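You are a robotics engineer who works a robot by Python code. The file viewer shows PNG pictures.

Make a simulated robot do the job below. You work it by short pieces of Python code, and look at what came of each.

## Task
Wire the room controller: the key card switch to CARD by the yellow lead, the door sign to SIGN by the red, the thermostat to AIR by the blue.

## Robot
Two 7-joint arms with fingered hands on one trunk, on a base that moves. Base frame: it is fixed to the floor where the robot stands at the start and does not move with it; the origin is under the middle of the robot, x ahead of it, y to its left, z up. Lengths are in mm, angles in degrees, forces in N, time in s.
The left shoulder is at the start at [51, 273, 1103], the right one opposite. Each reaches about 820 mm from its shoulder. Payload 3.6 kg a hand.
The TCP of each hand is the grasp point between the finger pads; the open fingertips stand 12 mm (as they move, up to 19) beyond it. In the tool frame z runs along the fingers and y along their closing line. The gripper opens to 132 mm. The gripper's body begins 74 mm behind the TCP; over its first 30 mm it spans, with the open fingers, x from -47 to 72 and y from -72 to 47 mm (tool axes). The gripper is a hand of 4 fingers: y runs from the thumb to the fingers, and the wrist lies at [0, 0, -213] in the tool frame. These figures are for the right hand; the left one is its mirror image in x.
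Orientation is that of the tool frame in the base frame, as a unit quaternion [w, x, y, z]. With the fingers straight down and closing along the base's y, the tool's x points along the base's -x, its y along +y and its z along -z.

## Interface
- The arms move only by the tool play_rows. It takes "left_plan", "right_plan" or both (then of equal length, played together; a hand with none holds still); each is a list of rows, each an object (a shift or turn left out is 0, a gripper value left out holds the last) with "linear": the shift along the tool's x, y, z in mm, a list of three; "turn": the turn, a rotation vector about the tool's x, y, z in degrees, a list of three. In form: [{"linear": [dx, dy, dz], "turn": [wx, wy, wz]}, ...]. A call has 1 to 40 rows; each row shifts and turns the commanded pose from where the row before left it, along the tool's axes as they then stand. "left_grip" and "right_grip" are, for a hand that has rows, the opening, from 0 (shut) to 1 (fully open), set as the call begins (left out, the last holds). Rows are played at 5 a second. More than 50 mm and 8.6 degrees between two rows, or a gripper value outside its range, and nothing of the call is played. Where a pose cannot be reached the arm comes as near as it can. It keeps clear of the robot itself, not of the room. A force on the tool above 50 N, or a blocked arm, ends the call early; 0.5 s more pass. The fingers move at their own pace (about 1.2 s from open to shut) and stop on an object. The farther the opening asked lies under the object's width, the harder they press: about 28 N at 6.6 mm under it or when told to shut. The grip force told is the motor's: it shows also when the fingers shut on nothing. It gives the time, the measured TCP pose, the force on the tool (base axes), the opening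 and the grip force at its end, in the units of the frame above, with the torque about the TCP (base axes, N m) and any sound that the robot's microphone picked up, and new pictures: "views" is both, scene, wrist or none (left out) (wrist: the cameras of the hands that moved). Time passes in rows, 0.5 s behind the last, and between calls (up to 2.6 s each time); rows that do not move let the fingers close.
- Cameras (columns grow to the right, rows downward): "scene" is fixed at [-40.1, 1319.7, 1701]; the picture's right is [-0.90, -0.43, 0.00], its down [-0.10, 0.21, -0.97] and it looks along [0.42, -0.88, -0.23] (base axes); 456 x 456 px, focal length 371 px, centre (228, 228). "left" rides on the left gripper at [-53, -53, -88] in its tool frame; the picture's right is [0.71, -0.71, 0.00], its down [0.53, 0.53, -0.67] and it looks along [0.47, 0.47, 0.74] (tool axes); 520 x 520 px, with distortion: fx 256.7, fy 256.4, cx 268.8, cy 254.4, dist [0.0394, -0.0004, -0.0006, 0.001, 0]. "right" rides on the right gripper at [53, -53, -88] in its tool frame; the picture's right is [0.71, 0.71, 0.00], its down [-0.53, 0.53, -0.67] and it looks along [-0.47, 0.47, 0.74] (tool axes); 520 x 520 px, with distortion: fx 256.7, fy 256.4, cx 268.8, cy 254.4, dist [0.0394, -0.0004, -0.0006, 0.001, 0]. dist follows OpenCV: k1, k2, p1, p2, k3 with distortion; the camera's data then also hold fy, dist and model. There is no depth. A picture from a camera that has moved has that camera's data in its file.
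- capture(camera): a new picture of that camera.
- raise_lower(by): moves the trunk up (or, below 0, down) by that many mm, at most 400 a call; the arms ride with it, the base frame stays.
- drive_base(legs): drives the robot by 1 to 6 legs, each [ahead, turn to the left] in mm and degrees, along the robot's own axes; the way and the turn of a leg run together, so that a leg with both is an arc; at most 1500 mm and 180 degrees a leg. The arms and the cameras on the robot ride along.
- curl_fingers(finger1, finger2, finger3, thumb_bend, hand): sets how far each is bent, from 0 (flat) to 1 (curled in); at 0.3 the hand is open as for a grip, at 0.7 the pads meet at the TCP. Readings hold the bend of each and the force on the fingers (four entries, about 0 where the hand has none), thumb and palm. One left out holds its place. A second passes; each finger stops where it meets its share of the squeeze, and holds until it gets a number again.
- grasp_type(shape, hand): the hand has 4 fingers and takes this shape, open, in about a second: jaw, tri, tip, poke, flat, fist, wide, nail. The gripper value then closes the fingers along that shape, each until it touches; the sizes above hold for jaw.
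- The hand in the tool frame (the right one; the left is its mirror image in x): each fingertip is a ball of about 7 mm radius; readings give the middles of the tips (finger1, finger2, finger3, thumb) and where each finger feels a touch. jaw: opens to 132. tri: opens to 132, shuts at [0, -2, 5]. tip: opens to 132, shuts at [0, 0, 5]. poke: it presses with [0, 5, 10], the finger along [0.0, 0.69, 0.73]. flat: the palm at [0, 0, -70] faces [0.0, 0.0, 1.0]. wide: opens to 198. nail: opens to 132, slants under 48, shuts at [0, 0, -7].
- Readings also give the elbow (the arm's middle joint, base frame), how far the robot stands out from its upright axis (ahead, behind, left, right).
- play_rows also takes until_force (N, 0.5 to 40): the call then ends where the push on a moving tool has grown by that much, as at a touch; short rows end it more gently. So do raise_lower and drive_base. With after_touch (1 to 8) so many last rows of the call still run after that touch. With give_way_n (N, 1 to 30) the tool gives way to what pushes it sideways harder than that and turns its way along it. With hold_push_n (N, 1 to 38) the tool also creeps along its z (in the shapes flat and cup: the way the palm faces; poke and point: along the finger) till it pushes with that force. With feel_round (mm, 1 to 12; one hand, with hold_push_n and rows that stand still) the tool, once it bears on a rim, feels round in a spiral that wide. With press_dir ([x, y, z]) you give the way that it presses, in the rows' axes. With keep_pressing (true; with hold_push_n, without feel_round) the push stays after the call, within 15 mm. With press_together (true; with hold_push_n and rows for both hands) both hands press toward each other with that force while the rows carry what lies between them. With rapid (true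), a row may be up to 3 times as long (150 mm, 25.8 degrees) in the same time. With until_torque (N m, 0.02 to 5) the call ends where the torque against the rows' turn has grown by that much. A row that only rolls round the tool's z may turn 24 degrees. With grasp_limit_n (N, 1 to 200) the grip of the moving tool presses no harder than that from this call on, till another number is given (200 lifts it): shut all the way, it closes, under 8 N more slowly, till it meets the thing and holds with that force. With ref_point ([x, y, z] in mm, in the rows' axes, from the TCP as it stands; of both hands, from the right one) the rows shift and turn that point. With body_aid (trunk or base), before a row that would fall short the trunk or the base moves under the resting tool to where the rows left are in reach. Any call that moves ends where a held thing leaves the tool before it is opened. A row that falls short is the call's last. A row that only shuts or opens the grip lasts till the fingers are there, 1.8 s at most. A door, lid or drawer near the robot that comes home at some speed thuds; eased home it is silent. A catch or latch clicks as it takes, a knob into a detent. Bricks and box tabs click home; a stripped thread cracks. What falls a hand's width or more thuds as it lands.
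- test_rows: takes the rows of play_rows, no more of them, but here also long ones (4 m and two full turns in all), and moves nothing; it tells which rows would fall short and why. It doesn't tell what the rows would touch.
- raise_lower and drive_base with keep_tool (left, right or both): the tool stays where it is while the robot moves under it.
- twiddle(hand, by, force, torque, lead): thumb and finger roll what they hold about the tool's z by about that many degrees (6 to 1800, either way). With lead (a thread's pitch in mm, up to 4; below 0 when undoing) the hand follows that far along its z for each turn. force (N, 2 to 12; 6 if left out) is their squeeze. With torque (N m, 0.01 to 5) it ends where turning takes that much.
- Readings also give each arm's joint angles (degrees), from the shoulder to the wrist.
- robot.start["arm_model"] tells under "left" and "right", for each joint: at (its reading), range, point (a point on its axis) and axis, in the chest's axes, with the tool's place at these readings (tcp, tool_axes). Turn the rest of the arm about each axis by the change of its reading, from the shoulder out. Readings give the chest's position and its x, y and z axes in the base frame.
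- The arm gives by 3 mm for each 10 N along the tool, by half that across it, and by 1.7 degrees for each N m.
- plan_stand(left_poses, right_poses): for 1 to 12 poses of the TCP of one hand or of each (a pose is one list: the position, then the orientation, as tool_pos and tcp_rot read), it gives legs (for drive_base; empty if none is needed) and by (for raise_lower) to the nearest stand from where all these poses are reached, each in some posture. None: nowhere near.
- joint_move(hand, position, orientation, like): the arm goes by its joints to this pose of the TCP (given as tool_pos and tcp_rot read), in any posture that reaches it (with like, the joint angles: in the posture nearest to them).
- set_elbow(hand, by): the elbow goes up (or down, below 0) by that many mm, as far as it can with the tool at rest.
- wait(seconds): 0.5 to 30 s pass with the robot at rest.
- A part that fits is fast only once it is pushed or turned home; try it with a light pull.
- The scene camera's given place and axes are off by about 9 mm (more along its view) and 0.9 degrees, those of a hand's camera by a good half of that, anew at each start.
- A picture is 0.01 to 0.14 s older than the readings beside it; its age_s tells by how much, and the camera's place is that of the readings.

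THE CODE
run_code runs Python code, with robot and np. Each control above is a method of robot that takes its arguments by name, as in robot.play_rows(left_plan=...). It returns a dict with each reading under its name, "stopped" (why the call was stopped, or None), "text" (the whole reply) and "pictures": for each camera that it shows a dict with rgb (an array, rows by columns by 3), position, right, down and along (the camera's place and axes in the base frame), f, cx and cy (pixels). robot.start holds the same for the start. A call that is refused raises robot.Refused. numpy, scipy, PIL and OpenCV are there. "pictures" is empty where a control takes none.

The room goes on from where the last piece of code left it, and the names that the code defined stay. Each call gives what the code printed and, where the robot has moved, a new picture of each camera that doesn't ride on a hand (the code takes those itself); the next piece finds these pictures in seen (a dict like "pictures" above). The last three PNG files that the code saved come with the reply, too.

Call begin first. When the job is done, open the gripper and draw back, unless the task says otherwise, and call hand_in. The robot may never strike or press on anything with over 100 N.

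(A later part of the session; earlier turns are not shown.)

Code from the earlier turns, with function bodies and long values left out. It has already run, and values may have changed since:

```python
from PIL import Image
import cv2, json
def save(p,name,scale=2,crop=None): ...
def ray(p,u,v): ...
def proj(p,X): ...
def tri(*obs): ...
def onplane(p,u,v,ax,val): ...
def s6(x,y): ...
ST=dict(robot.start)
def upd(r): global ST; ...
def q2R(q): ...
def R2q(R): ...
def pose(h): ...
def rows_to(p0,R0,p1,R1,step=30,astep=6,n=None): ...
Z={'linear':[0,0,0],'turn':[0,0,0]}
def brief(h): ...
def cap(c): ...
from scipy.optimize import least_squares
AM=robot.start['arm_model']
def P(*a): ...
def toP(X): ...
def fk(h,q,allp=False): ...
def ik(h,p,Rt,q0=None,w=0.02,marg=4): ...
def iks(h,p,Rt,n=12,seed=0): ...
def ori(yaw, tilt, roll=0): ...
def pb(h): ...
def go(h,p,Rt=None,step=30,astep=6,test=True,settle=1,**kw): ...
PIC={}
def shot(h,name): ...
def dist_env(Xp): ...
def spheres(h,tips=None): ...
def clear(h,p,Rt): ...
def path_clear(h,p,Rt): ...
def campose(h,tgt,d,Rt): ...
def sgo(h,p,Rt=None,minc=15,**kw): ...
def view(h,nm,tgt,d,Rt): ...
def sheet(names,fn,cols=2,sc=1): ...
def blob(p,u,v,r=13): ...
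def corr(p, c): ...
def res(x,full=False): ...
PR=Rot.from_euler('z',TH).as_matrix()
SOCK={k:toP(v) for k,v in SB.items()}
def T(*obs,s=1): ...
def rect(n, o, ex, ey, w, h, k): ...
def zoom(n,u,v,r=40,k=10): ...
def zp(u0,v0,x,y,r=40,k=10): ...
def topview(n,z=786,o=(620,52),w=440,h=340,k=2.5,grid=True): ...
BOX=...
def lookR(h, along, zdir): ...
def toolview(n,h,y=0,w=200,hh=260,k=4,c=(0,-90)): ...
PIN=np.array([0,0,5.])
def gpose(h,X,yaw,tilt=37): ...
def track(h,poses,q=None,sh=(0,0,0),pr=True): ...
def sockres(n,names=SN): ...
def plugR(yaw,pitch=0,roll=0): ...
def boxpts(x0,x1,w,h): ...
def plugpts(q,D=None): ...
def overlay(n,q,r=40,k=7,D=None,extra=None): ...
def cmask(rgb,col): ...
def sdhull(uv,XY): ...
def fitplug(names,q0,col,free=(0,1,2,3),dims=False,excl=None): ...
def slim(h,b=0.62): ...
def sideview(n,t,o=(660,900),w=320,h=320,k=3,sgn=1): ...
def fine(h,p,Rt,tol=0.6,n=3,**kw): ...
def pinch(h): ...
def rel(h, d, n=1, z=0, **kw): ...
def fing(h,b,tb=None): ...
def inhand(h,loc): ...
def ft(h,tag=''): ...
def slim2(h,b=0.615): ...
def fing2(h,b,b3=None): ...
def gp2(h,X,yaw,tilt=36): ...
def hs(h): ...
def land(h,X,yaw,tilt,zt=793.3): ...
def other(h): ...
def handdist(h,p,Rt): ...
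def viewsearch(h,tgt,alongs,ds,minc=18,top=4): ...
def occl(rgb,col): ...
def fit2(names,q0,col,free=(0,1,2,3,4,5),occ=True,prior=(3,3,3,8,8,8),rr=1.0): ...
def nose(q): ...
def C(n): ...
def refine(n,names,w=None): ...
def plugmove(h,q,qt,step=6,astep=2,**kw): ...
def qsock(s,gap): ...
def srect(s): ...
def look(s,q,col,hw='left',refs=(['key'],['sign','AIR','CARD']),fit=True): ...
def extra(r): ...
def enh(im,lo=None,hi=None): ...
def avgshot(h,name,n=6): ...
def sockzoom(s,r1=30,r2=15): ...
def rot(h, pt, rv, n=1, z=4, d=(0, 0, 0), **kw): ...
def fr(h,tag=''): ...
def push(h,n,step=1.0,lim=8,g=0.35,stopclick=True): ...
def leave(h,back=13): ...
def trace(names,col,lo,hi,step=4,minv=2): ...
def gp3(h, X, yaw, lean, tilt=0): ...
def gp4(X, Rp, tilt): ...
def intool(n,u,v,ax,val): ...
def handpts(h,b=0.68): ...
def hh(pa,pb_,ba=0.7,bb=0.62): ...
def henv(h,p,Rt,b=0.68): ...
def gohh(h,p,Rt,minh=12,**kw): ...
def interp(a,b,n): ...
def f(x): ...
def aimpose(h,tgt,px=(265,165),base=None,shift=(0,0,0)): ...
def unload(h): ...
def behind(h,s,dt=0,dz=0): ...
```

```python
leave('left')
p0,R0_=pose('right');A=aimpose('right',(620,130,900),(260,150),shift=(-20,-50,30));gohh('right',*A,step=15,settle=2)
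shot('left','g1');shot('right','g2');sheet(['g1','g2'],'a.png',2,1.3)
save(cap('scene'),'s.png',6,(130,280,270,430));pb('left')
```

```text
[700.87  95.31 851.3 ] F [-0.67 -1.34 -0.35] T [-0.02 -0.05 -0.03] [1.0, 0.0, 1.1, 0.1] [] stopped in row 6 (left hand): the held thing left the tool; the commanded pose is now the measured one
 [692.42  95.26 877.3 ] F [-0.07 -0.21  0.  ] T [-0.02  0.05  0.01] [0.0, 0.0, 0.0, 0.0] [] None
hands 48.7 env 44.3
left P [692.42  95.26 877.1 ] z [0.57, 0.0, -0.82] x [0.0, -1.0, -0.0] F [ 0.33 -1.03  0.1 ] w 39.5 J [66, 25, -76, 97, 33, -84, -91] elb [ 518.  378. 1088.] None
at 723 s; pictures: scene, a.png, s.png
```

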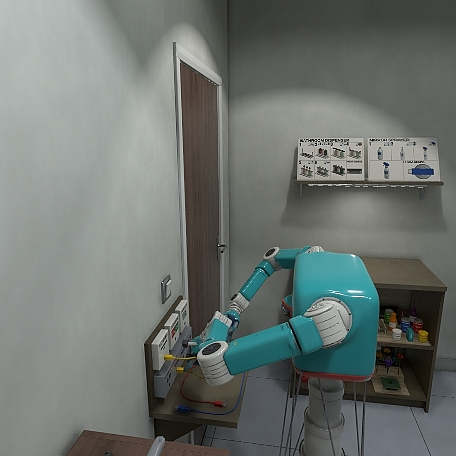

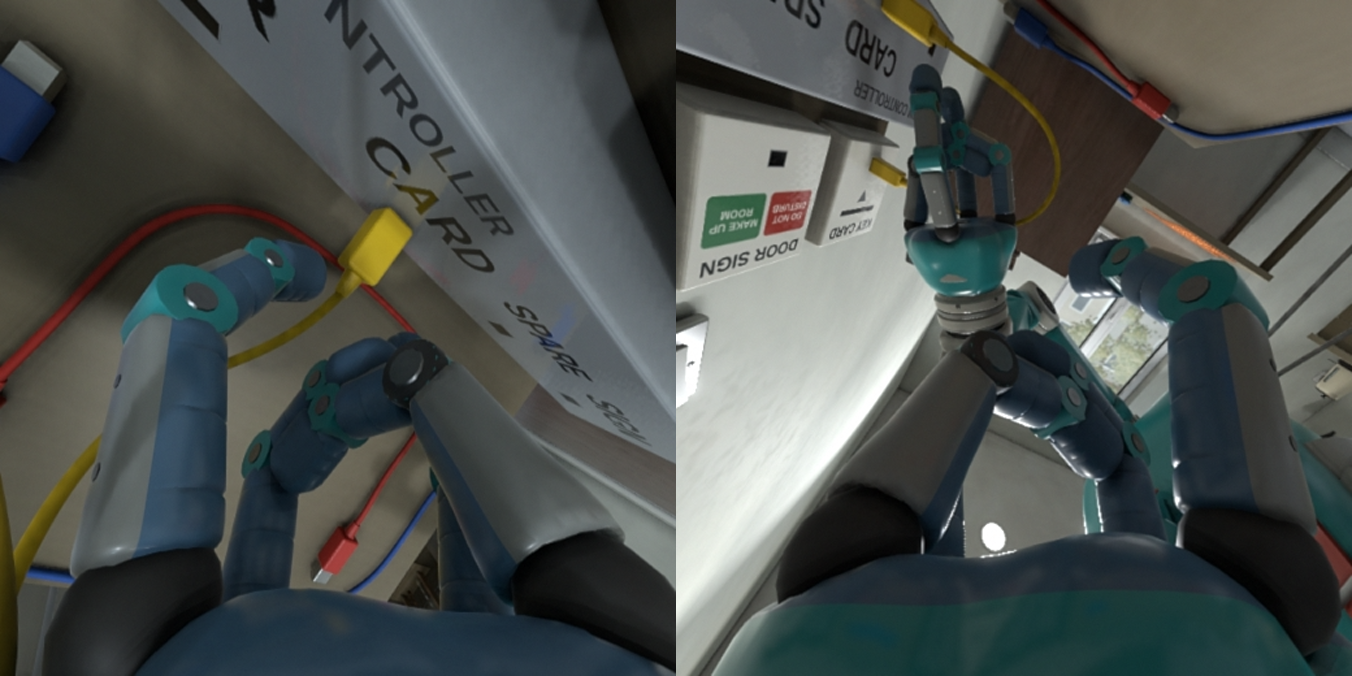

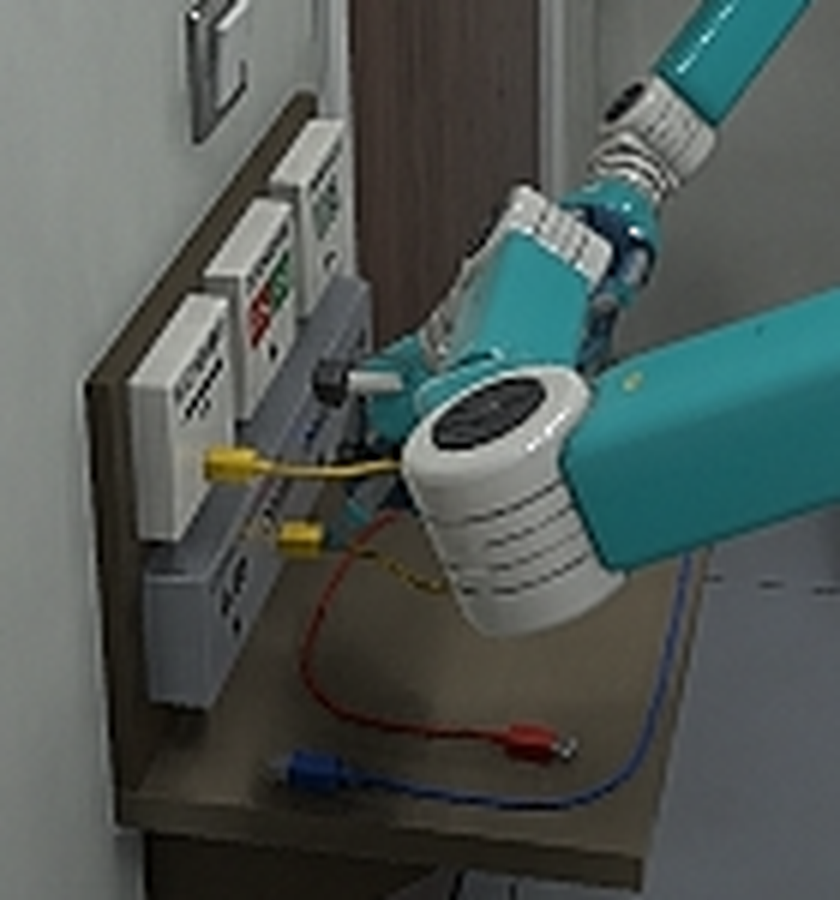

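```python
rel('left',(-15,-15,25),4,0,until_force=3)
r=rel('left',(-60,0,90),8,2,until_force=3);pb('left')
shot('left','k1');shot('right','k2');sheet(['k1','k2'],'a.png',2,1.3)
avgshot('scene','ks',4);save(PIC['ks'],'s.png',6,(130,280,270,430))
```

```text
left P [618.48  82.21 990.4 ] z [0.57, 0.0, -0.82] x [0.0, -1.0, -0.0] F [-0.96  0.28  0.2 ] w 39.6 J [76, 26, -70, 116, 46, -103, -82] elb [ 535.  369. 1144.] None
at 729 s; pictures: scene, a.png, s.png
```

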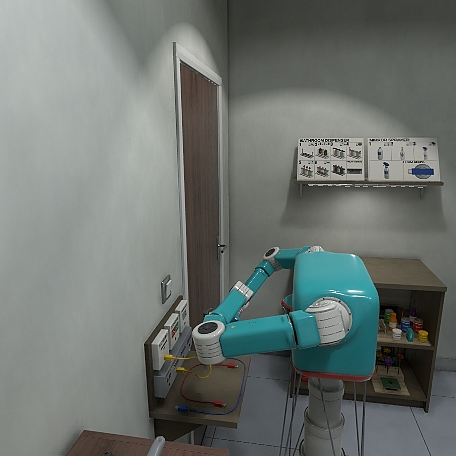

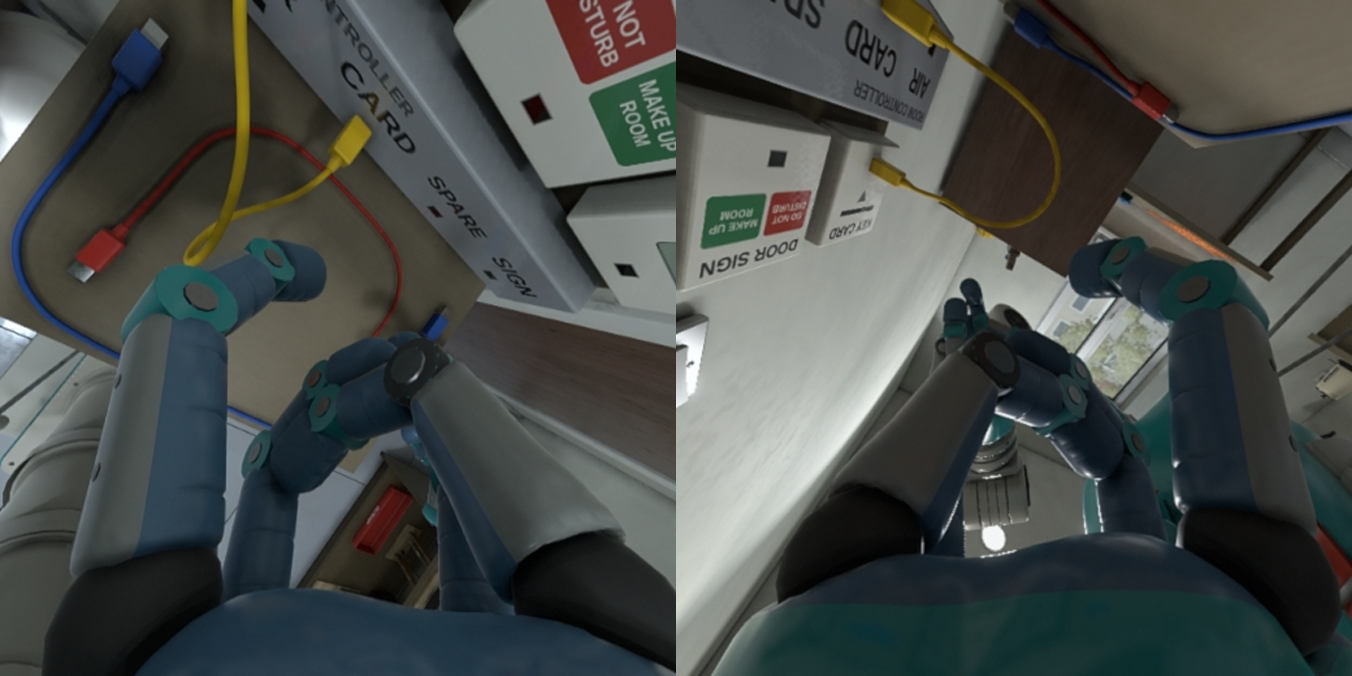

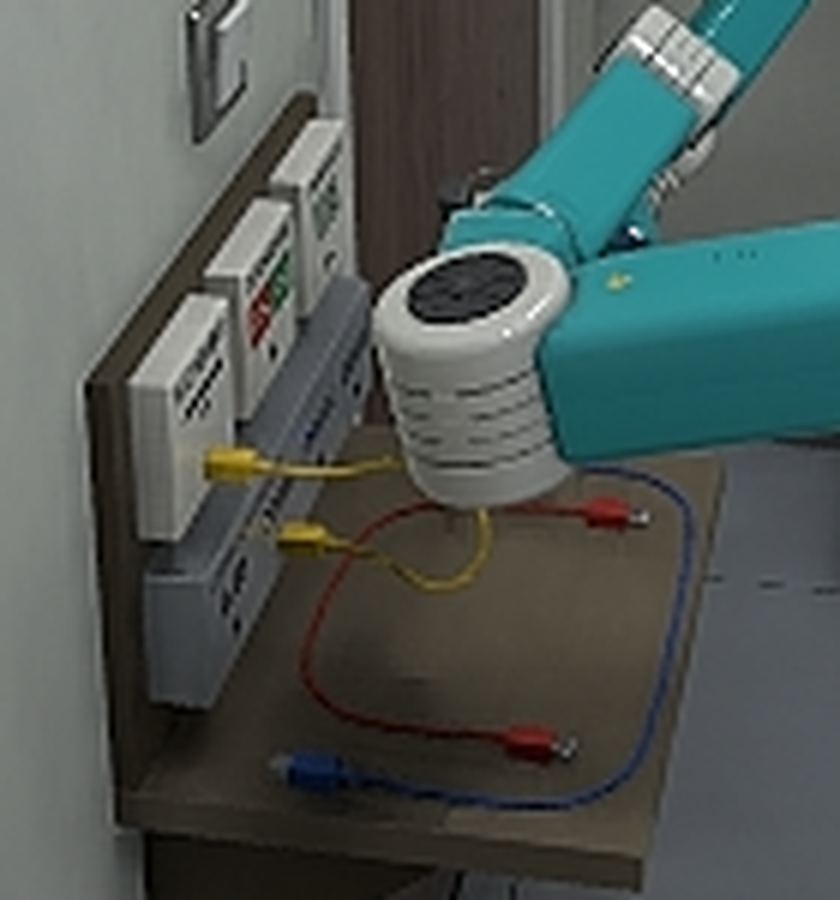

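```python
from scipy.interpolate import CubicSpline
def fitcurve(obs,A,dA,B,dB,init,sm=0.02):
    init=np.array(init,float);m=len(init)
    def curve(x):
        K=np.vstack([A,x.reshape(m,3),B]);s=np.r_[0,np.cumsum(np.linalg.norm(np.diff(K,axis=0),axis=1))]
        cs=CubicSpline(s,K,bc_type=((1,np.array(dA,float)),(1,np.array(dB,float))));u=np.linspace(0,s[-1],300);return cs(u),cs(u,2),s
    def f(x):
        X,X2,s=curve(x);o=[]
        for n,pts in obs:
            p=C(n);ok=(X@PR.T-p['position'])@p['along']>15;uv=proj(p,X[ok]@PR.T)
            o+=list(np.linalg.norm(np.array(pts)[:,None]-uv[None],axis=2).min(1))
        return np.r_[o,np.linalg.norm(X2[::5],axis=1)*20,np.diff(np.diff(s))*0.05]
    s=least_squares(f,init.ravel());X=curve(s.x)[0];print('rms',np.sqrt((s.fun**2).mean()),'len',np.linalg.norm(np.diff(X,axis=0),axis=1).sum());return X
o2=(np.array([(945,45),(990,75),(1030,103),(1055,145),(1057,185),(1040,215),(1010,226),(975,220),(940,200),(910,185)])-[676,0])/1.3
o1=np.array([(330,170),(300,192),(260,207),(220,222),(195,243),(189,258),(205,250),(228,210),(242,150),(243,80),(240,5)])/1.3
os_=np.array([(270,467),(320,471),(370,467),(350,548),(400,568),(440,587),(475,570),(487,530)])/6+[130,280]-0.5
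YC=fitcurve([('k1',o1),('k2',o2),('ks',os_)],SOCK['CARD']-[37,0,0],(-1,0,0),SOCK['key']-[37,0,0],(1,0,0),[(660,105,838),(620,120,830),(590,135,860),(590,140,900),(620,150,935),(670,170,948)])
print(np.round(YC[::15]))
def draw(n,Xs,sc=1.3):
    im=cv2.resize(PIC[n]['rgb'],None,fx=sc,fy=sc,interpolation=cv2.INTER_CUBIC);p=C(n)
    for X in Xs:
        ok=(X@PR.T-p['position'])@p['along']>15
        for u,v in proj(p,X[ok]@PR.T)*sc:
            if abs(u)<3000 and abs(v)<3000: cv2.circle(im,(int(u),int(v)),1,(255,0,255),-1)
    return im
Image.fromarray(np.hstack([draw('k1',[YC[::3]]),draw('k2',[YC[::3]])])).save('a.png')
```

```text
rms 1.0903631488748813 len 303.6324232146752
[[701.  95. 847.]
 [687.  97. 846.]
 [673. 104. 846.]
 [660. 112. 845.]
 [647. 121. 844.]
 [634. 130. 845.]
 [622. 136. 850.]
 [610. 137. 858.]
 [600. 135. 871.]
 [594. 132. 886.]
 [595. 130. 900.]
 [601. 131. 913.]
 [612. 132. 925.]
 [625. 134. 933.]
 [638. 137. 939.]
 [651. 143. 941.]
 [663. 151. 942.]
 [676. 160. 944.]
 [689. 169. 947.]
 [702. 175. 950.]]
at 729 s; pictures: a.png
```

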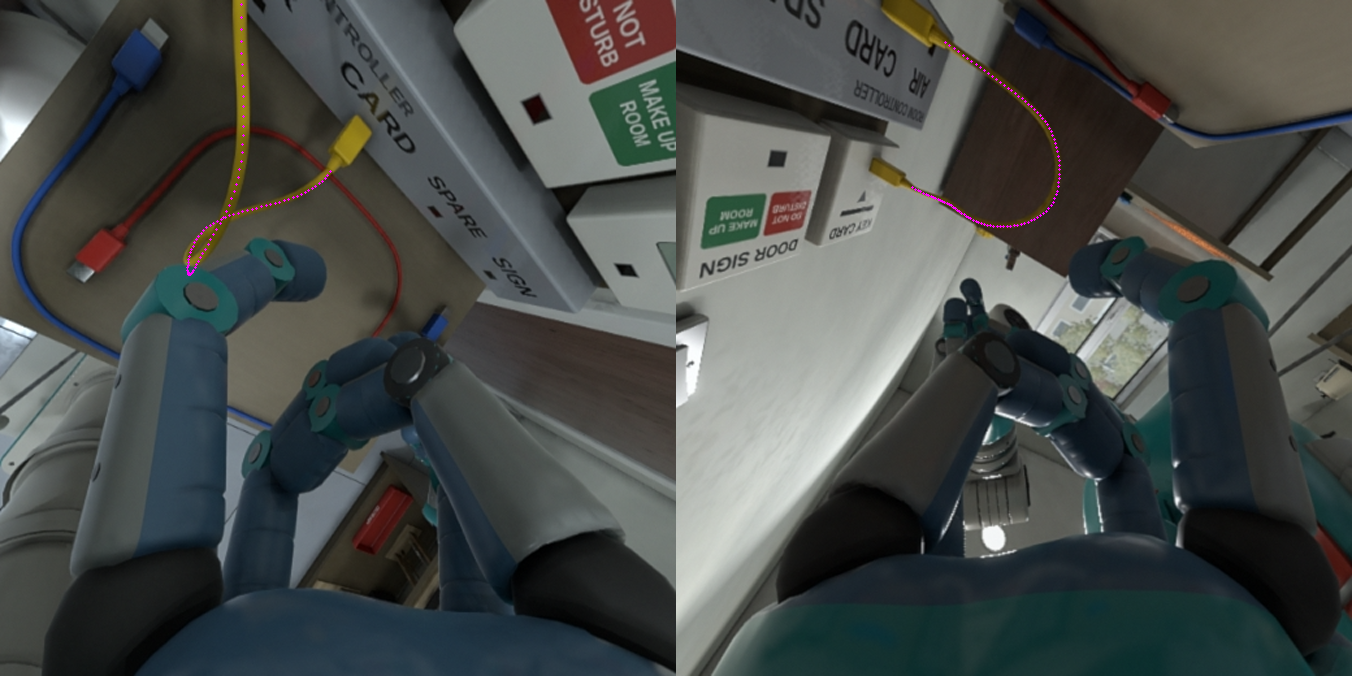

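```python
def way(h,W,dn=20,da=10):
    W=np.array(W,float);out=[]
    for a,b in zip(W[:-1],W[1:]):
        n=int(max(1,np.ceil(np.linalg.norm(b[:3]-a[:3])/dn),np.ceil(np.abs(b[3:]-a[3:]).max()/da)))
        for s in np.linspace(0,1,n+1)[1:]:
            w=a+(b-a)*s;out.append(gp2(h,w[:3],w[3],w[4]))
    return out
def cabd(h,p,Rt,X,b=0.62):
    c,r=handpts(h,b);A=toP(c@Rt.T+p);d=np.linalg.norm(A[:,None]-X[None],axis=2).min(1)-r-2;return d.min()
def armclear(h,q):
    ps=fk(h,q,1)[2];e,w=toP(ps[3]),toP(ps[5]);X=e+(w-e)*np.linspace(0,1,10)[:,None]
    return (dist_env(X)-np.linspace(65,52,10)).min()
def sim(h,poses,q=None,every=3):
    q=np.array(ST[h+'_joint angles'] if q is None else q,float);rg=np.array(AM[h]['range']);Q=[]
    for i,(p,Rt) in enumerate(poses):
        q,e=ik(h,p,Rt,q,w=0.01);Q.append(q);ps=fk(h,q,1)[2]
        if i%every==0 or i==len(poses)-1 or e>1: print(np.round(toP(p)),np.round(q).astype(int),'e%.0f'%e,'elb',np.round(toP(ps[3])),'env %.0f arm %.0f yel %.0f'%(henv(h,p,Rt),armclear(h,q),cabd(h,p,Rt,YC[::3])))
    return Q
c=inhand('left',PIN);print(c)
WL=[(*c,0,35),(540,150,990,0,5),(520,190,960,90,0),(520,190,900,180,10),(530,172,812,180,20),(563,168,806,180,22),(563,168,790,180,22)]
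QL=sim('left',way('left',WL))
pb('right')
WR=[(560,-110,930,0,35),(550,-100,930,0,5),(550,-90,920,-90,0),(550,-70,900,-180,10),(555,-50,830,-180,35),(555,-50,790,-180,35)]
QR=sim('right',interp(pose('right'),gp2('right',WR[0][:3],0,35),8)+way('right',WR))
```

```text
[621.31  82.23 986.28]
[605.  94. 991.] [  74   28  -68  118   50 -103  -82] e0 elb [ 537.  379. 1144.] env 135 arm 190 yel 50
[566. 127. 994.] [  71   33  -60  121   67 -105  -84] e0 elb [ 529.  410. 1138.] env 149 arm 198 yel 70
[537. 154. 992.] [  67   35  -56  122   77 -107  -76] e0 elb [ 520.  431. 1128.] env 165 arm 207 yel 84
[531. 168. 982.] [  64   36  -54  123   77 -110  -47] e0 elb [ 512.  438. 1110.] env 188 arm 211 yel 77
[524. 181. 972.] [  59   37  -51  124   76 -111  -19] e0 elb [ 500.  451. 1093.] env 178 arm 211 yel 78
[520. 190. 958.] [  56   38  -51  125   74 -111   10] e0 elb [ 491.  459. 1081.] env 165 arm 210 yel 86
[520. 190. 938.] [  56   36  -54  122   74 -111   38] e0 elb [ 490.  453. 1073.] env 145 arm 196 yel 71
[521. 190. 918.] [  52   35  -52  118   73 -111   64] e0 elb [ 481.  451. 1054.] env 125 arm 173 yel 59
[523. 186. 887.] [  47   33  -51  112   72 -109   78] e0 elb [ 466.  450. 1031.] env 94 arm 142 yel 54
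[530. 176. 834.] [  46   29  -55   99   71 -105   70] e0 elb [ 461.  431. 1014.] env 41 arm 105 yel 25
[565. 168. 811.] [  49   24  -55   83   72 -103   61] e0 elb [ 474.  402. 1018.] env 18 arm 55 yel -9
[565. 168. 795.] [  48   23  -56   81   71 -101   59] e0 elb [ 471.  399. 1013.] env 2 arm 55 yel -13
right P [589.38 -65.   918.5 ] z [0.17, 0.96, -0.23] x [-0.28, -0.18, -0.94] F [-0.34 -0.11 -1.  ] w 39.7 J [51, 63, -84, 106, 10, 25, -28] elb [ 401. -465. 1118.] None
[585. -71. 920.] [ 59  67 -91 113   6  14 -26] e0 elb [ 411. -470. 1155.] env 106 arm 197 yel 182
[573. -88. 926.] [  94   64 -121  130   13  -19  -31] e0 elb [ 455. -426. 1274.] env 127 arm 218 yel 193
[ 561. -104.  932.] [ 111   44 -129  139   30  -54  -35] e0 elb [ 500. -316. 1334.] env 138 arm 227 yel 201
[ 552. -103.  935.] [ 120   39 -129  130   69  -40  -63] e0 elb [ 492. -275. 1373.] env 142 arm 224 yel 197
[550. -98. 933.] [ 116   40 -124  121   95  -43  -69] e0 elb [ 498. -286. 1357.] env 139 arm 190 yel 189
[550. -94. 929.] [ 116   39 -125  119  100  -42  -43] e0 elb [ 501. -278. 1357.] env 136 arm 182 yel 194
[550. -91. 926.] [ 117   38 -127  118  104  -39  -16] e0 elb [ 501. -271. 1359.] env 133 arm 176 yel 188
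[550. -85. 921.] [ 119   33 -130  116  109  -37   12] e0 elb [ 502. -245. 1364.] env 127 arm 170 yel 178
[550. -79. 914.] [ 119   29 -131  111  119  -38   33] e0 elb [ 505. -224. 1360.] env 120 arm 155 yel 177
[551. -72. 907.] [ 118   27 -133  107  131  -38   52] e0 elb [ 509. -218. 1352.] env 114 arm 136 yel 160
[554. -60. 870.] [ 105   25 -128   90  142  -52   47] e0 elb [ 532. -224. 1281.] env 68 arm 68 yel 140
[558. -50. 814.] [  91   16 -125   66  147  -69   37] e0 elb [ 537. -204. 1188.] env 20 arm 20 yel 107
[558. -50. 794.] [  88   15 -125   62  147  -69   36] e0 elb [ 535. -199. 1170.] env 2 arm 20 yel 105
at 729 s; pictures: none, as the robot has not moved
```

```python
def mkrows(h,poses):
    p0,R0_=pose(h);rows=[]
    for p,Rt in poses:
        rows+=rows_to(p0,R0_,p,Rt,45,8);p0,R0_=p,Rt
    return rows
def follow(h,poses,settle=2,test=True,**kw):
    while poses:
        rows=mkrows(h,poses[:30]);poses=poses[30:]
        if not poses: rows+=[Z]*settle
        if test:
            t=robot.test_rows(**{h+'_plan':rows})
            if not t['text'].startswith('every row is in reach'): print('TEST',t['text']);raise RuntimeError('reach')
        r=upd(robot.play_rows(**{h+'_plan':rows},**kw))
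        if r['stopped']: print('STOP',r['stopped']);break
    return r
upd(robot.set_elbow(hand='left',by=90));pb('left')
follow('left',way('left',[(*inhand('left',PIN),0,35),(540,150,990,0,5),(520,190,960,90,0)],da=7));pb('left')
follow('right',interp(pose('right'),gp2('right',(560,-110,930),0,35),14));pb('right')
follow('right',way('right',WR[:4],da=7));pb('right')
shot('left','k1');shot('right','k2');sheet(['k1','k2'],'a.png',2,1.3)
```

```text
left P [619.42  80.8  993.6 ] z [0.57, 0.0, -0.82] x [0.0, -1.0, -0.0] F [0.66 0.12 1.6 ] w 39.8 J [94, 30, -86, 117, 57, -88, -69] elb [ 546.  357. 1238.] None
left P [518.03 190.84 963.2 ] z [0.0, 0.0, -1.0] x [1.0, 0.0, 0.0] F [ 0.25  0.14 -0.5 ] w 39.4 J [83, 51, -78, 128, 88, -83, 5] elb [ 509.  477. 1215.] None
right P [ 557.78 -111.55  933.3 ] z [0.58, 0.0, -0.82] x [0.01, -1.0, 0.0] F [ 0.19 -0.06 -0.3 ] w 39.5 J [122, 32, -134, 140, 36, -59, -28] elb [ 497. -235. 1362.] None
right P [550.79 -68.82 906.9 ] z [-0.17, 0.0, -0.99] x [0.0, 1.0, 0.0] F [-0.7  -0.63 -0.3 ] w 39.4 J [116, 32, -128, 108, 127, -42, 64] elb [ 508. -242. 1337.] None
at 745 s; pictures: scene, a.png
```

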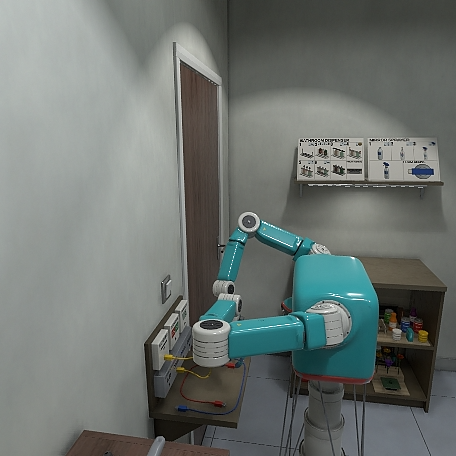

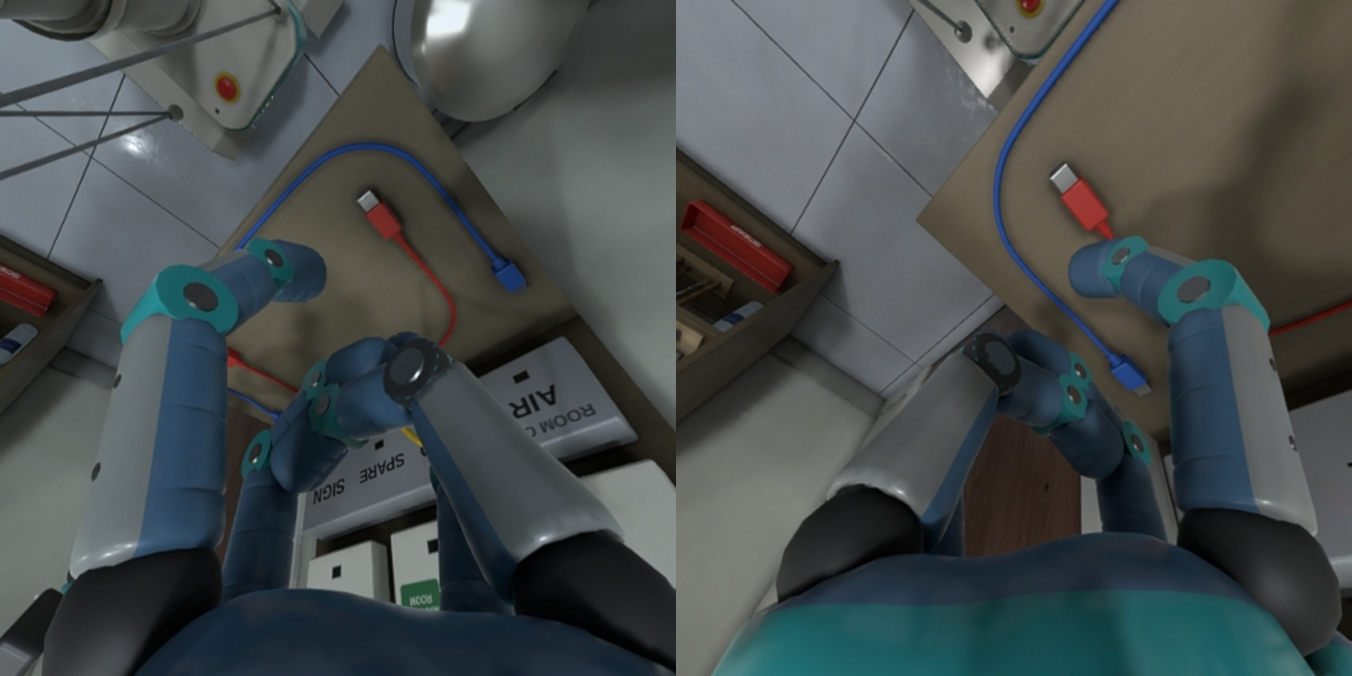

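```python
follow('left',way('left',[(520,190,960,90,0),(520,190,900,180,10)],da=7));pb('left');avgshot('left','k3',3)
follow('left',way('left',[(520,190,900,180,10),(525,175,850,180,12)],da=7));pb('left');avgshot('left','k5',3)
follow('right',way('right',[(550,-70,900,-180,10),(550,-55,840,-180,28)],da=5));pb('right');avgshot('right','k4',3)
qRL,e=fit2(['k1','k3','k5'],[560,168,786.6,180,0,0],'r',free=(0,1,3),prior=(9,9,3,15,8,8));qRL,e=fit2(['k1','k3','k5'],qRL,'r',free=(0,1,2,3));print(qRL,e)
qRR,e=fit2(['k2','k4'],[552,-50,786.6,180,0,0],'r',free=(0,1,3),prior=(9,9,3,15,8,8));qRR,e=fit2(['k2','k4'],qRR,'r',free=(0,1,2,3));print(qRR,e)
Image.fromarray(np.vstack([np.hstack([overlay(n,qRL,50,4) for n in ['k1','k3','k5']]),np.hstack([overlay(n,qRR,50,4) for n in ['k2','k4','k4']])])).save('b.png')
sheet(['k5','k4'],'a.png',2,1.3)
```

```text
left P [521.94 189.6  906.1 ] z [-0.17, 0.0, -0.98] x [0.0, 1.0, 0.0] F [ 0.1  -0.03  0.1 ] w 39.6 J [76, 47, -80, 117, 91, -81, 85] elb [ 515.  474. 1166.] None
left P [525.1  176.09 855.  ] z [-0.2, 0.0, -0.98] x [-0.0, 1.0, 0.0] F [-0.44  0.65 -0.3 ] w 39.6 J [71, 41, -84, 109, 86, -78, 83] elb [ 520.  449. 1137.] None
right P [551.15 -56.43 844.4 ] z [-0.47, -0.0, -0.88] x [0.0, 1.0, -0.01] F [ 0.74 -0.32  0.4 ] w 39.6 J [95, 26, -118, 82, 135, -63, 49] elb [ 537. -242. 1227.] None
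[562.62 178.12 784.89 173.82   0.     0.  ] 0.12632569057688875
[555.49 -50.56 786.3  178.29   0.     0.  ] 0.1053264112439635
at 751 s; pictures: scene, b.png, a.png
```

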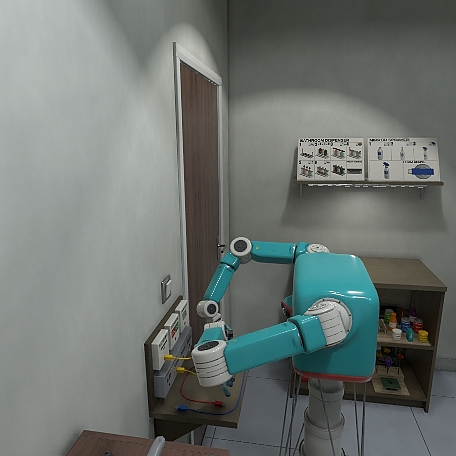

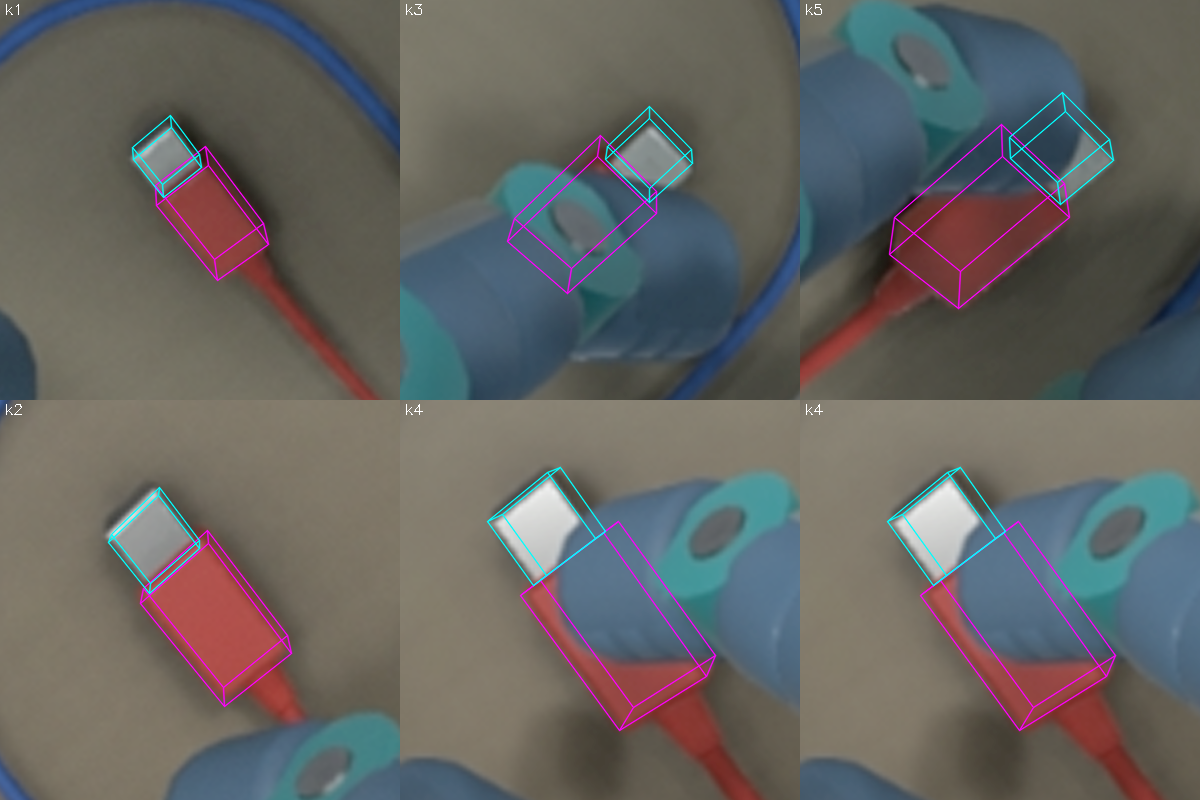

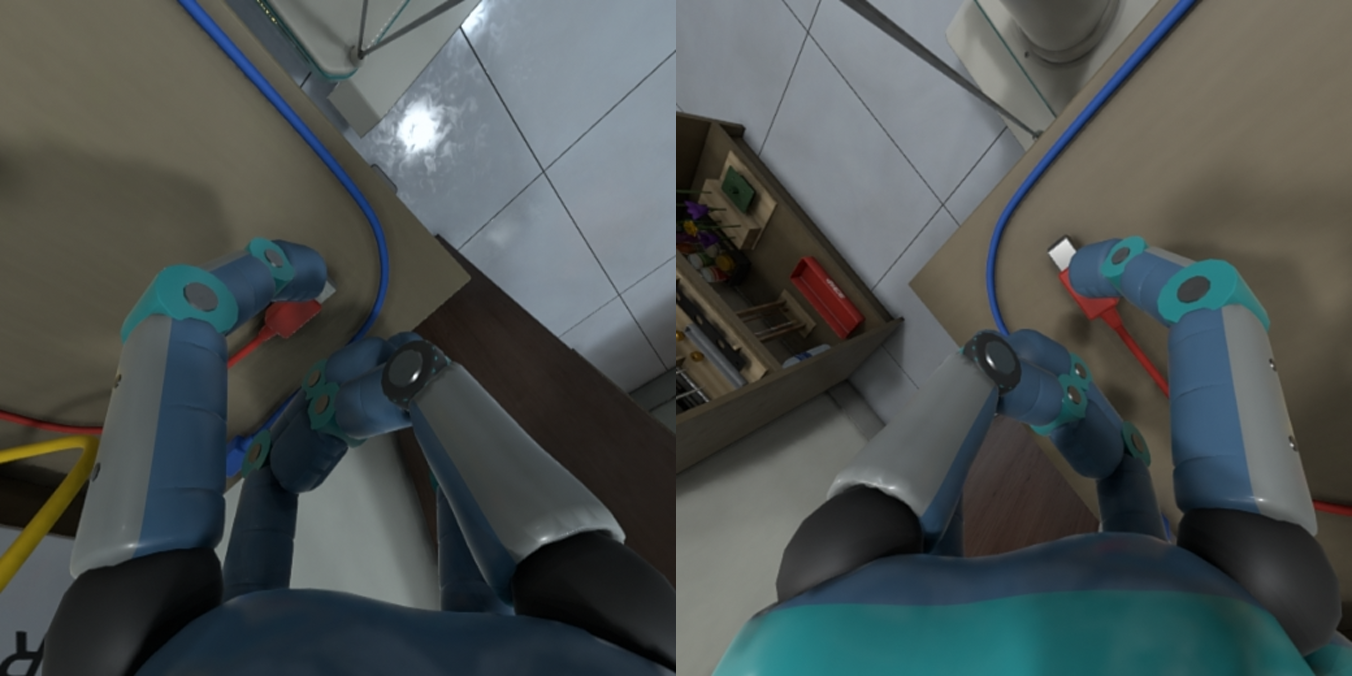

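```python
KP=np.array([SOCK['key']-[x,0,0] for x in range(0,38,3)])
for yaw in (176,182,188):
    print(yaw,[(t,round(cabd('left',*gp2('left',(565,177,790),yaw,t),YC[::3],0.63)),round(cabd('left',*gp2('left',(565,177,790),yaw,t),KP)-7)) for t in (15,20,25,28,32)])
follow('left',way('left',[(525,175,850,180,12),(550,180,812,180,18)],da=4,dn=12),until_force=3);pb('left');avgshot('left','k5',3)
follow('right',way('right',[(550,-55,840,-180,28),(555,-51,810,-181,35)],da=3,dn=10),until_force=3);pb('right');avgshot('right','k4',3)
qRL,e=fit2(['k1','k5'],[562,177,786.5,177,0,0],'r',free=(0,1,3));print(qRL,e)
qRR,e=fit2(['k2','k4'],[555,-50.5,786.5,180,0,0],'r',free=(0,1,3));print(qRR,e)
Image.fromarray(np.hstack([overlay('k5',qRL,70,4),overlay('k4',qRR,70,4)])).save('b.png')
sheet(['k5','k4'],'a.png',2,1.3)
```

```text
176 [(15, -2, 46), (20, -5, 28), (25, -7, 9), (28, -13, -2), (32, -25, -17)]
182 [(15, -1, 46), (20, -3, 27), (25, -2, 9), (28, -11, -3), (32, -23, -18)]
188 [(15, 1, 47), (20, 1, 29), (25, 2, 10), (28, -6, 0), (32, -17, -14)]
left P [553.27 179.18 816.3 ] z [-0.31, 0.0, -0.95] x [-0.0, 1.0, 0.0] F [ 0.36  0.52 -0.2 ] w 39.6 J [68, 36, -84, 93, 91, -79, 70] elb [ 514.  433. 1114.] None
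right P [558.14 -51.37 812.9 ] z [-0.57, 0.02, -0.82] x [0.02, 1.0, 0.01] F [-0.02 -0.41  0.5 ] w 39.6 J [87, 20, -116, 68, 138, -71, 42] elb [ 540. -227. 1173.] None
[562.94 178.91 786.5  174.23   0.     0.  ] 0.1257988357823392
[554.77 -50.61 786.5  178.42   0.     0.  ] 0.11228176442095267
at 756 s; pictures: scene, b.png, a.png
```

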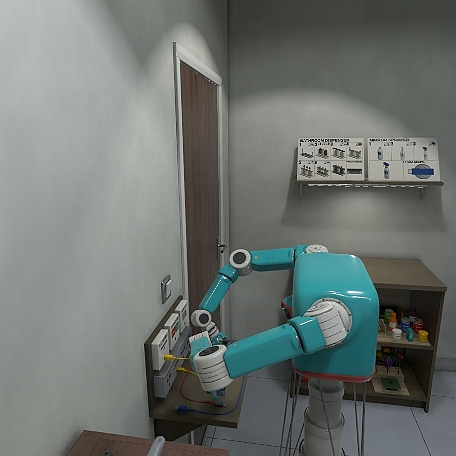

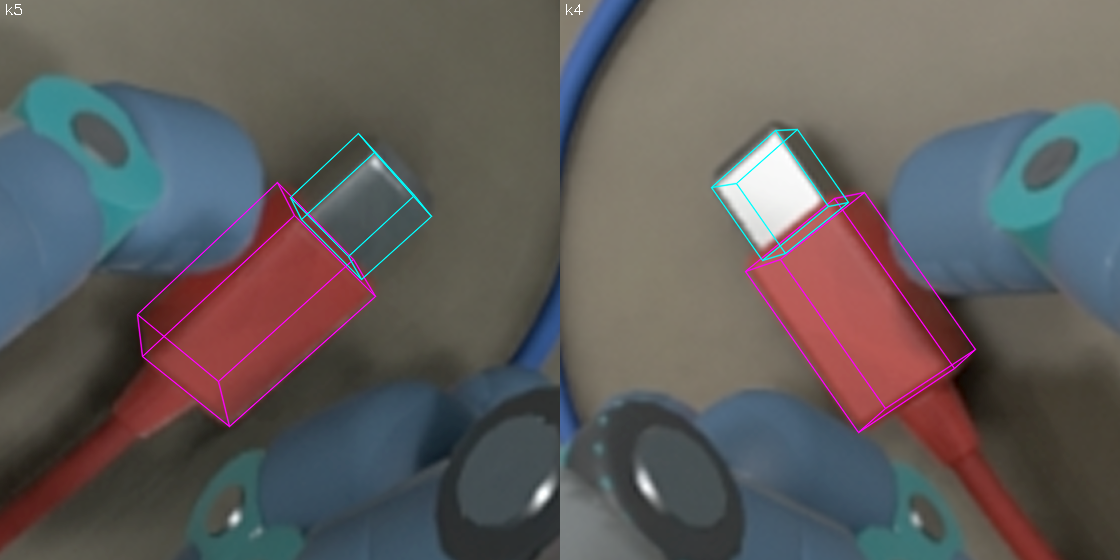

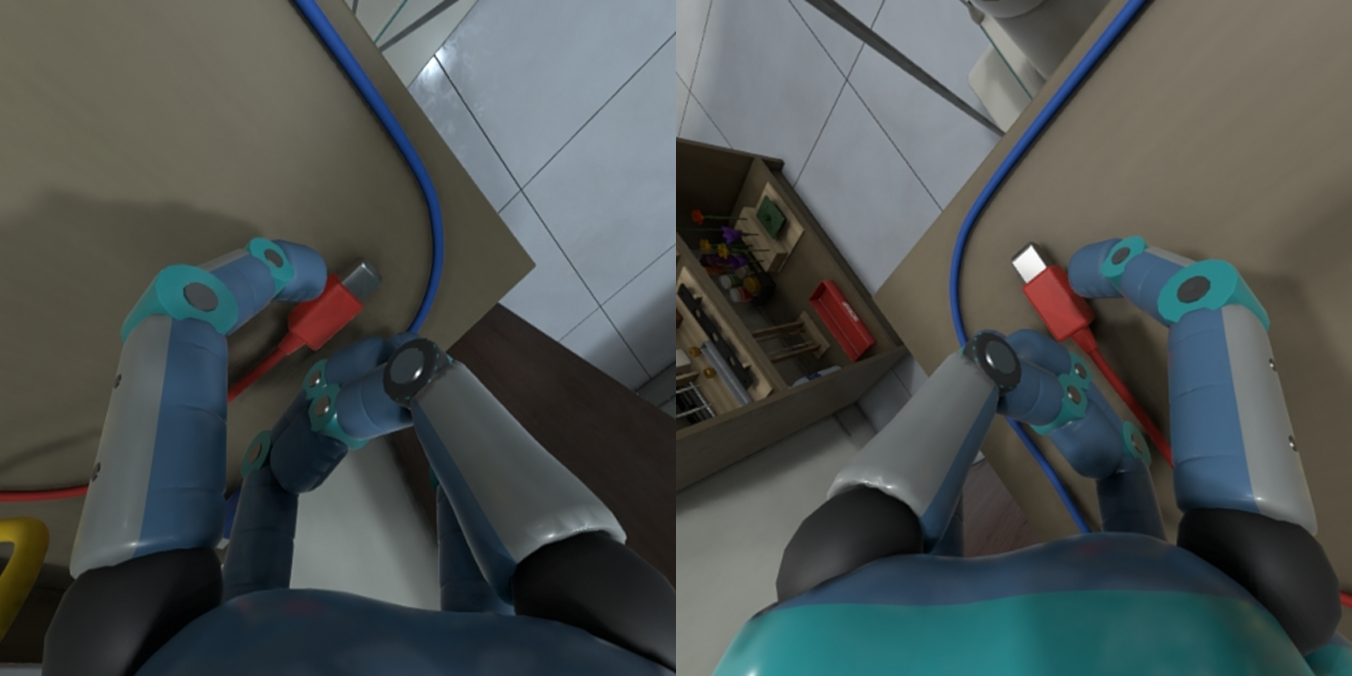

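```python
print(BOX)
for t in (22,25,28,32,35):
    print(t,[round(henv('left',*gp2('left',SOCK['sign']-[d,0,0],0,t)),1) for d in (21,24,27,32)])
XR=qRR[:3]-3.5*plugR(qRR[3])[:,0]
fing2('right',0.62)
land('right',XR,qRR[3],35)
shot('right','k4');q,e=fit2(['k4'],qRR,'r',free=(0,1,3));print(q,e,'pinch in plug',plugR(q[3]).T@(inhand('right',PIN)-q[:3]))
Image.fromarray(overlay('k4',q,100,3,extra=np.array([inhand('right',PIN)]))).save('b.png')
```

```text
[((483, -143, 760.7), (790, 250, 780.7)), ((738, -122, 820), (790, 226, 900)), ((752, -125, 925), (790, 230, 1035)), ((780, -143, 760), (800, 250, 1055)), ((792, -2000, 0), (900, 2000, 2500)), ((778, -30, 1090), (800, 75, 1195))]
22 [np.float64(4.8), np.float64(7.8), np.float64(10.8), np.float64(13.8)]
25 [np.float64(7.1), np.float64(10.1), np.float64(13.1), np.float64(17.7)]
28 [np.float64(9.4), np.float64(12.4), np.float64(15.4), np.float64(20.4)]
32 [np.float64(12.5), np.float64(15.5), np.float64(18.5), np.float64(23.5)]
35 [np.float64(12.7), np.float64(15.7), np.float64(18.7), np.float64(23.7)]
right P [562.45 -51.58 811.3 ] F [ 0.11 -0.34  0.1 ] tips [20.2, 0.1, 4.6] [-20.3, 0.6, 5.0] ff [0.0, 0.0, 0.0, 0.0, 0.0, 0.0] bend [0.62, 0.86, 0.62, 1.0] gf 0.1 None
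right P [562.38 -51.46 794.1 ] F [-0.11 -0.38 -0.3 ] tips [20.2, 0.1, 4.6] [-20.3, 0.6, 5.0] ff [0.0, 0.0, 0.0, 0.1, 0.0, 0.0] bend [0.62, 0.87, 0.62, 1.0] gf 0.1 None
[562.39 -50.   794.  ] [-0.22, 0.11, 0.13] [0.1, 0.0, 0.0, 0.0, 0.1, 0.1]
[562.39 -50.   794.  ] [0.07, -0.05, -0.2] [0.0, 0.0, 0.0, 0.1, 0.0, 0.0]
[562.21 -50.26 793.6 ] [-0.2, 0.28, 0.04] [0.1, 0.1, 0.1, 0.0, 0.0, 0.0]
[561.78 -51.39 792.9 ] [-0.07, -0.16, 0.06] [0.0, 0.0, 0.0, 0.0, 0.0, 0.0]
[561.53 -51.52 792.4 ] [0.16, -0.07, 0.34] [0.0, 0.0, 0.0, 0.0, 0.1, 0.0]
[562.37 -51.14 792.7 ] [0.61, -1.07, 5.91] [2.8, 0.0, 3.1, 0.0, 0.0, 0.0]
right P [562.34 -51.24 792.7 ] F [-0.18  0.47  0.8 ] tips [21.2, -0.4, 5.1] [-20.3, -0.2, 6.3] ff [0.3, 0.1, 0.9, 0.1, 0.1, 0.0] bend [0.61, 0.87, 0.62, 1.0] gf 0.1 stopped in row 4 (right hand): the held thing left the tool; the commanded pose is now the measured one
[-0.03, -0.46, 2.3]
right P [562.27 -51.11 792.5 ] F [0.85 0.79 1.1 ] tips [21.6, -0.3, 5.2] [-19.7, -0.8, 5.2] ff [1.6, 0.1, 0.0, 0.0, 0.0, 0.1] bend [0.61, 0.86, 0.62, 1.0] gf 0.3 None
[0.21, 0.19, 0.29]
right P [562.12 -51.28 793.1 ] F [ 0.36 -0.21  0.1 ] tips [18.8, -0.7, 5.7] [-19.7, -0.8, 5.2] ff [0.0, 0.0, 0.0, 0.0, 0.0, 0.0] bend [0.62, 0.86, 0.62, 1.0] gf 0.0 None
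[-0.2, 0.12, -0.24]
[553.56 -50.11 786.5  179.64   0.     0.  ] 0.11776122523377422 pinch in plug [-5.69  1.04  2.51]
at 770 s; pictures: scene, b.png
```

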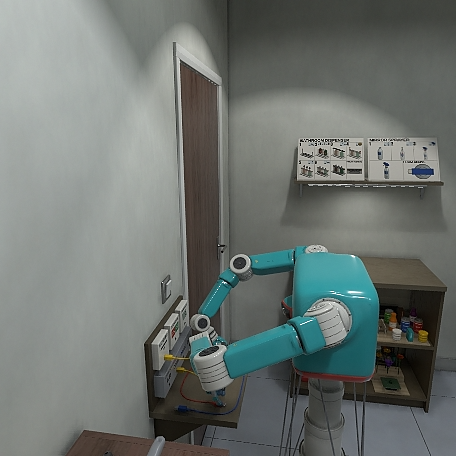

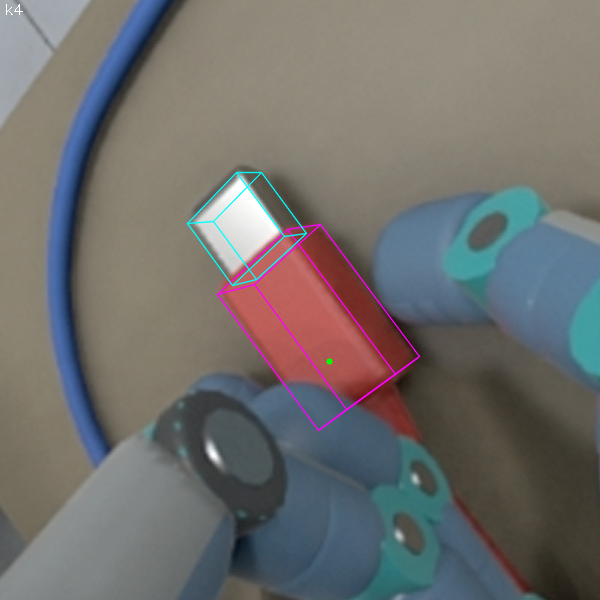

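```python
rel('right',(-1.6,0.7,0.2),1,3);fr('right')
fing2('right',0.655);hs('right');fing2('right',0.8);upd(robot.wait(seconds=0.5));hs('right');print(ST['right_touch'])
shot('right','k4')
XL=qRL[:3]-3.5*plugR(qRL[3])[:,0]
fing2('left',0.62)
def land2(h,X,yaw,tilt):
    r=go(h,*gp2(h,(X[0],X[1],803),yaw,tilt),step=6,astep=2,settle=2,until_force=3);hs(h)
    if r['stopped']: return
    r=go(h,*gp2(h,(X[0],X[1],791.3),yaw,tilt),step=4,until_force=2,settle=3);hs(h)
    for i in range(8):
        if max(ST[h+'_finger forces'])>0.28 or r['stopped']: break
        r=rel(h,(0,0,-0.5),1,3)
        print(inhand(h,PIN),r.get(h+'_mean force'),r[h+'_finger forces'])
    for i in range(4):
        r=rel(h,(0,0,1.0 if i==0 else 0.6),1,3);hs(h);print(r[h+'_mean force'])
        if max(ST[h+'_finger forces'])<0.25: break
land2('left',XL,178,25)
shot('left','k5');q,e=fit2(['k5'],qRL,'r',free=(0,1,3));print(q,e,'pinch in plug',plugR(q[3]).T@(inhand('left',PIN)-q[:3]))
Image.fromarray(np.hstack([overlay('k5',q,100,3,extra=np.array([inhand('left',PIN)])),zoom('k4',270,240,100,3)])).save('b.png')
save(cap('scene'),'s.png',6,(130,280,270,430));pb('left')
```

```text
[560.31 -50.34 794.2 ] F [-0.17  0.27  0.03] T [-0.   -0.04  0.01] [0.0, 0.0, 0.0, 0.0] [] None
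right P [560.19 -50.41 794.1 ] F [ 0.27 -0.5   0.  ] tips [14.7, -0.2, 5.4] [-15.0, -0.2, 5.3] ff [0.0, 0.0, 0.0, 0.0, 0.0, 0.0] bend [0.65, 0.86, 0.65, 1.0] gf 0.0 None
right P [560.19 -50.41 794.1 ] F [-0.08  0.44 -0.3 ] tips [12.4, -0.5, 3.9] [-11.9, 0.5, 4.5] ff [9.3, 0.0, 9.3, 0.0, 0.0, 0.0] bend [0.67, 0.86, 0.68, 1.0] gf 9.5 None
[[8.0, -0.2, 4.0], None, [-8.2, 0.5, 4.8], None]
left P [567.52 177.34 808.6 ] F [ 0.35  0.84 -0.8 ] tips [-19.9, -0.5, 4.6] [20.1, -0.2, 5.7] ff [0.1, 0.1, 0.0, 0.0, 0.0, 0.0] bend [0.62, 0.87, 0.62, 1.0] gf 0.1 None
left P [568.58 179.53 794.2 ] F [ 0.3   0.33 -0.1 ] tips [-19.9, -0.5, 4.6] [20.1, -0.2, 5.7] ff [0.0, 0.1, 0.0, 0.0, 0.0, 0.0] bend [0.62, 0.87, 0.62, 1.0] gf 0.0 None
[566.63 179.76 789.76] [0.13, 0.41, 0.02] [0.0, 0.0, 0.0, 0.0, 0.1, 0.0]
[567.23 180.42 789.77] [-0.17, -0.14, -0.14] [0.1, 0.1, 0.0, 0.0, 0.1, 0.1]
[566.17 179.99 789.36] [-0.42, -0.26, 0.71] [0.4, 0.0, 0.0, 0.1, 0.0, 0.1]
left P [570.46 179.93 793.9 ] F [-0.56  0.58  0.6 ] tips [-19.9, -0.5, 4.6] [19.4, -0.2, 6.4] ff [0.0, 0.0, 0.0, 0.1, 0.1, 0.1] bend [0.62, 0.87, 0.62, 1.0] gf 0.0 None
[-0.3, -0.04, 0.1]
[562.35 176.91 786.5  174.67   0.     0.  ] 0.10804128689476705 pinch in plug [-5.69 -3.62  2.87]
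left P [570.46 179.93 793.9 ] z [-0.42, 0.01, -0.91] x [0.03, 1.0, -0.0] F [-0.56  0.58  0.6 ] w 38.0 J [66, 30, -84, 79, 96, -83, 57] elb [ 518.  405. 1094.] None
at 781 s; pictures: scene, b.png, s.png
```

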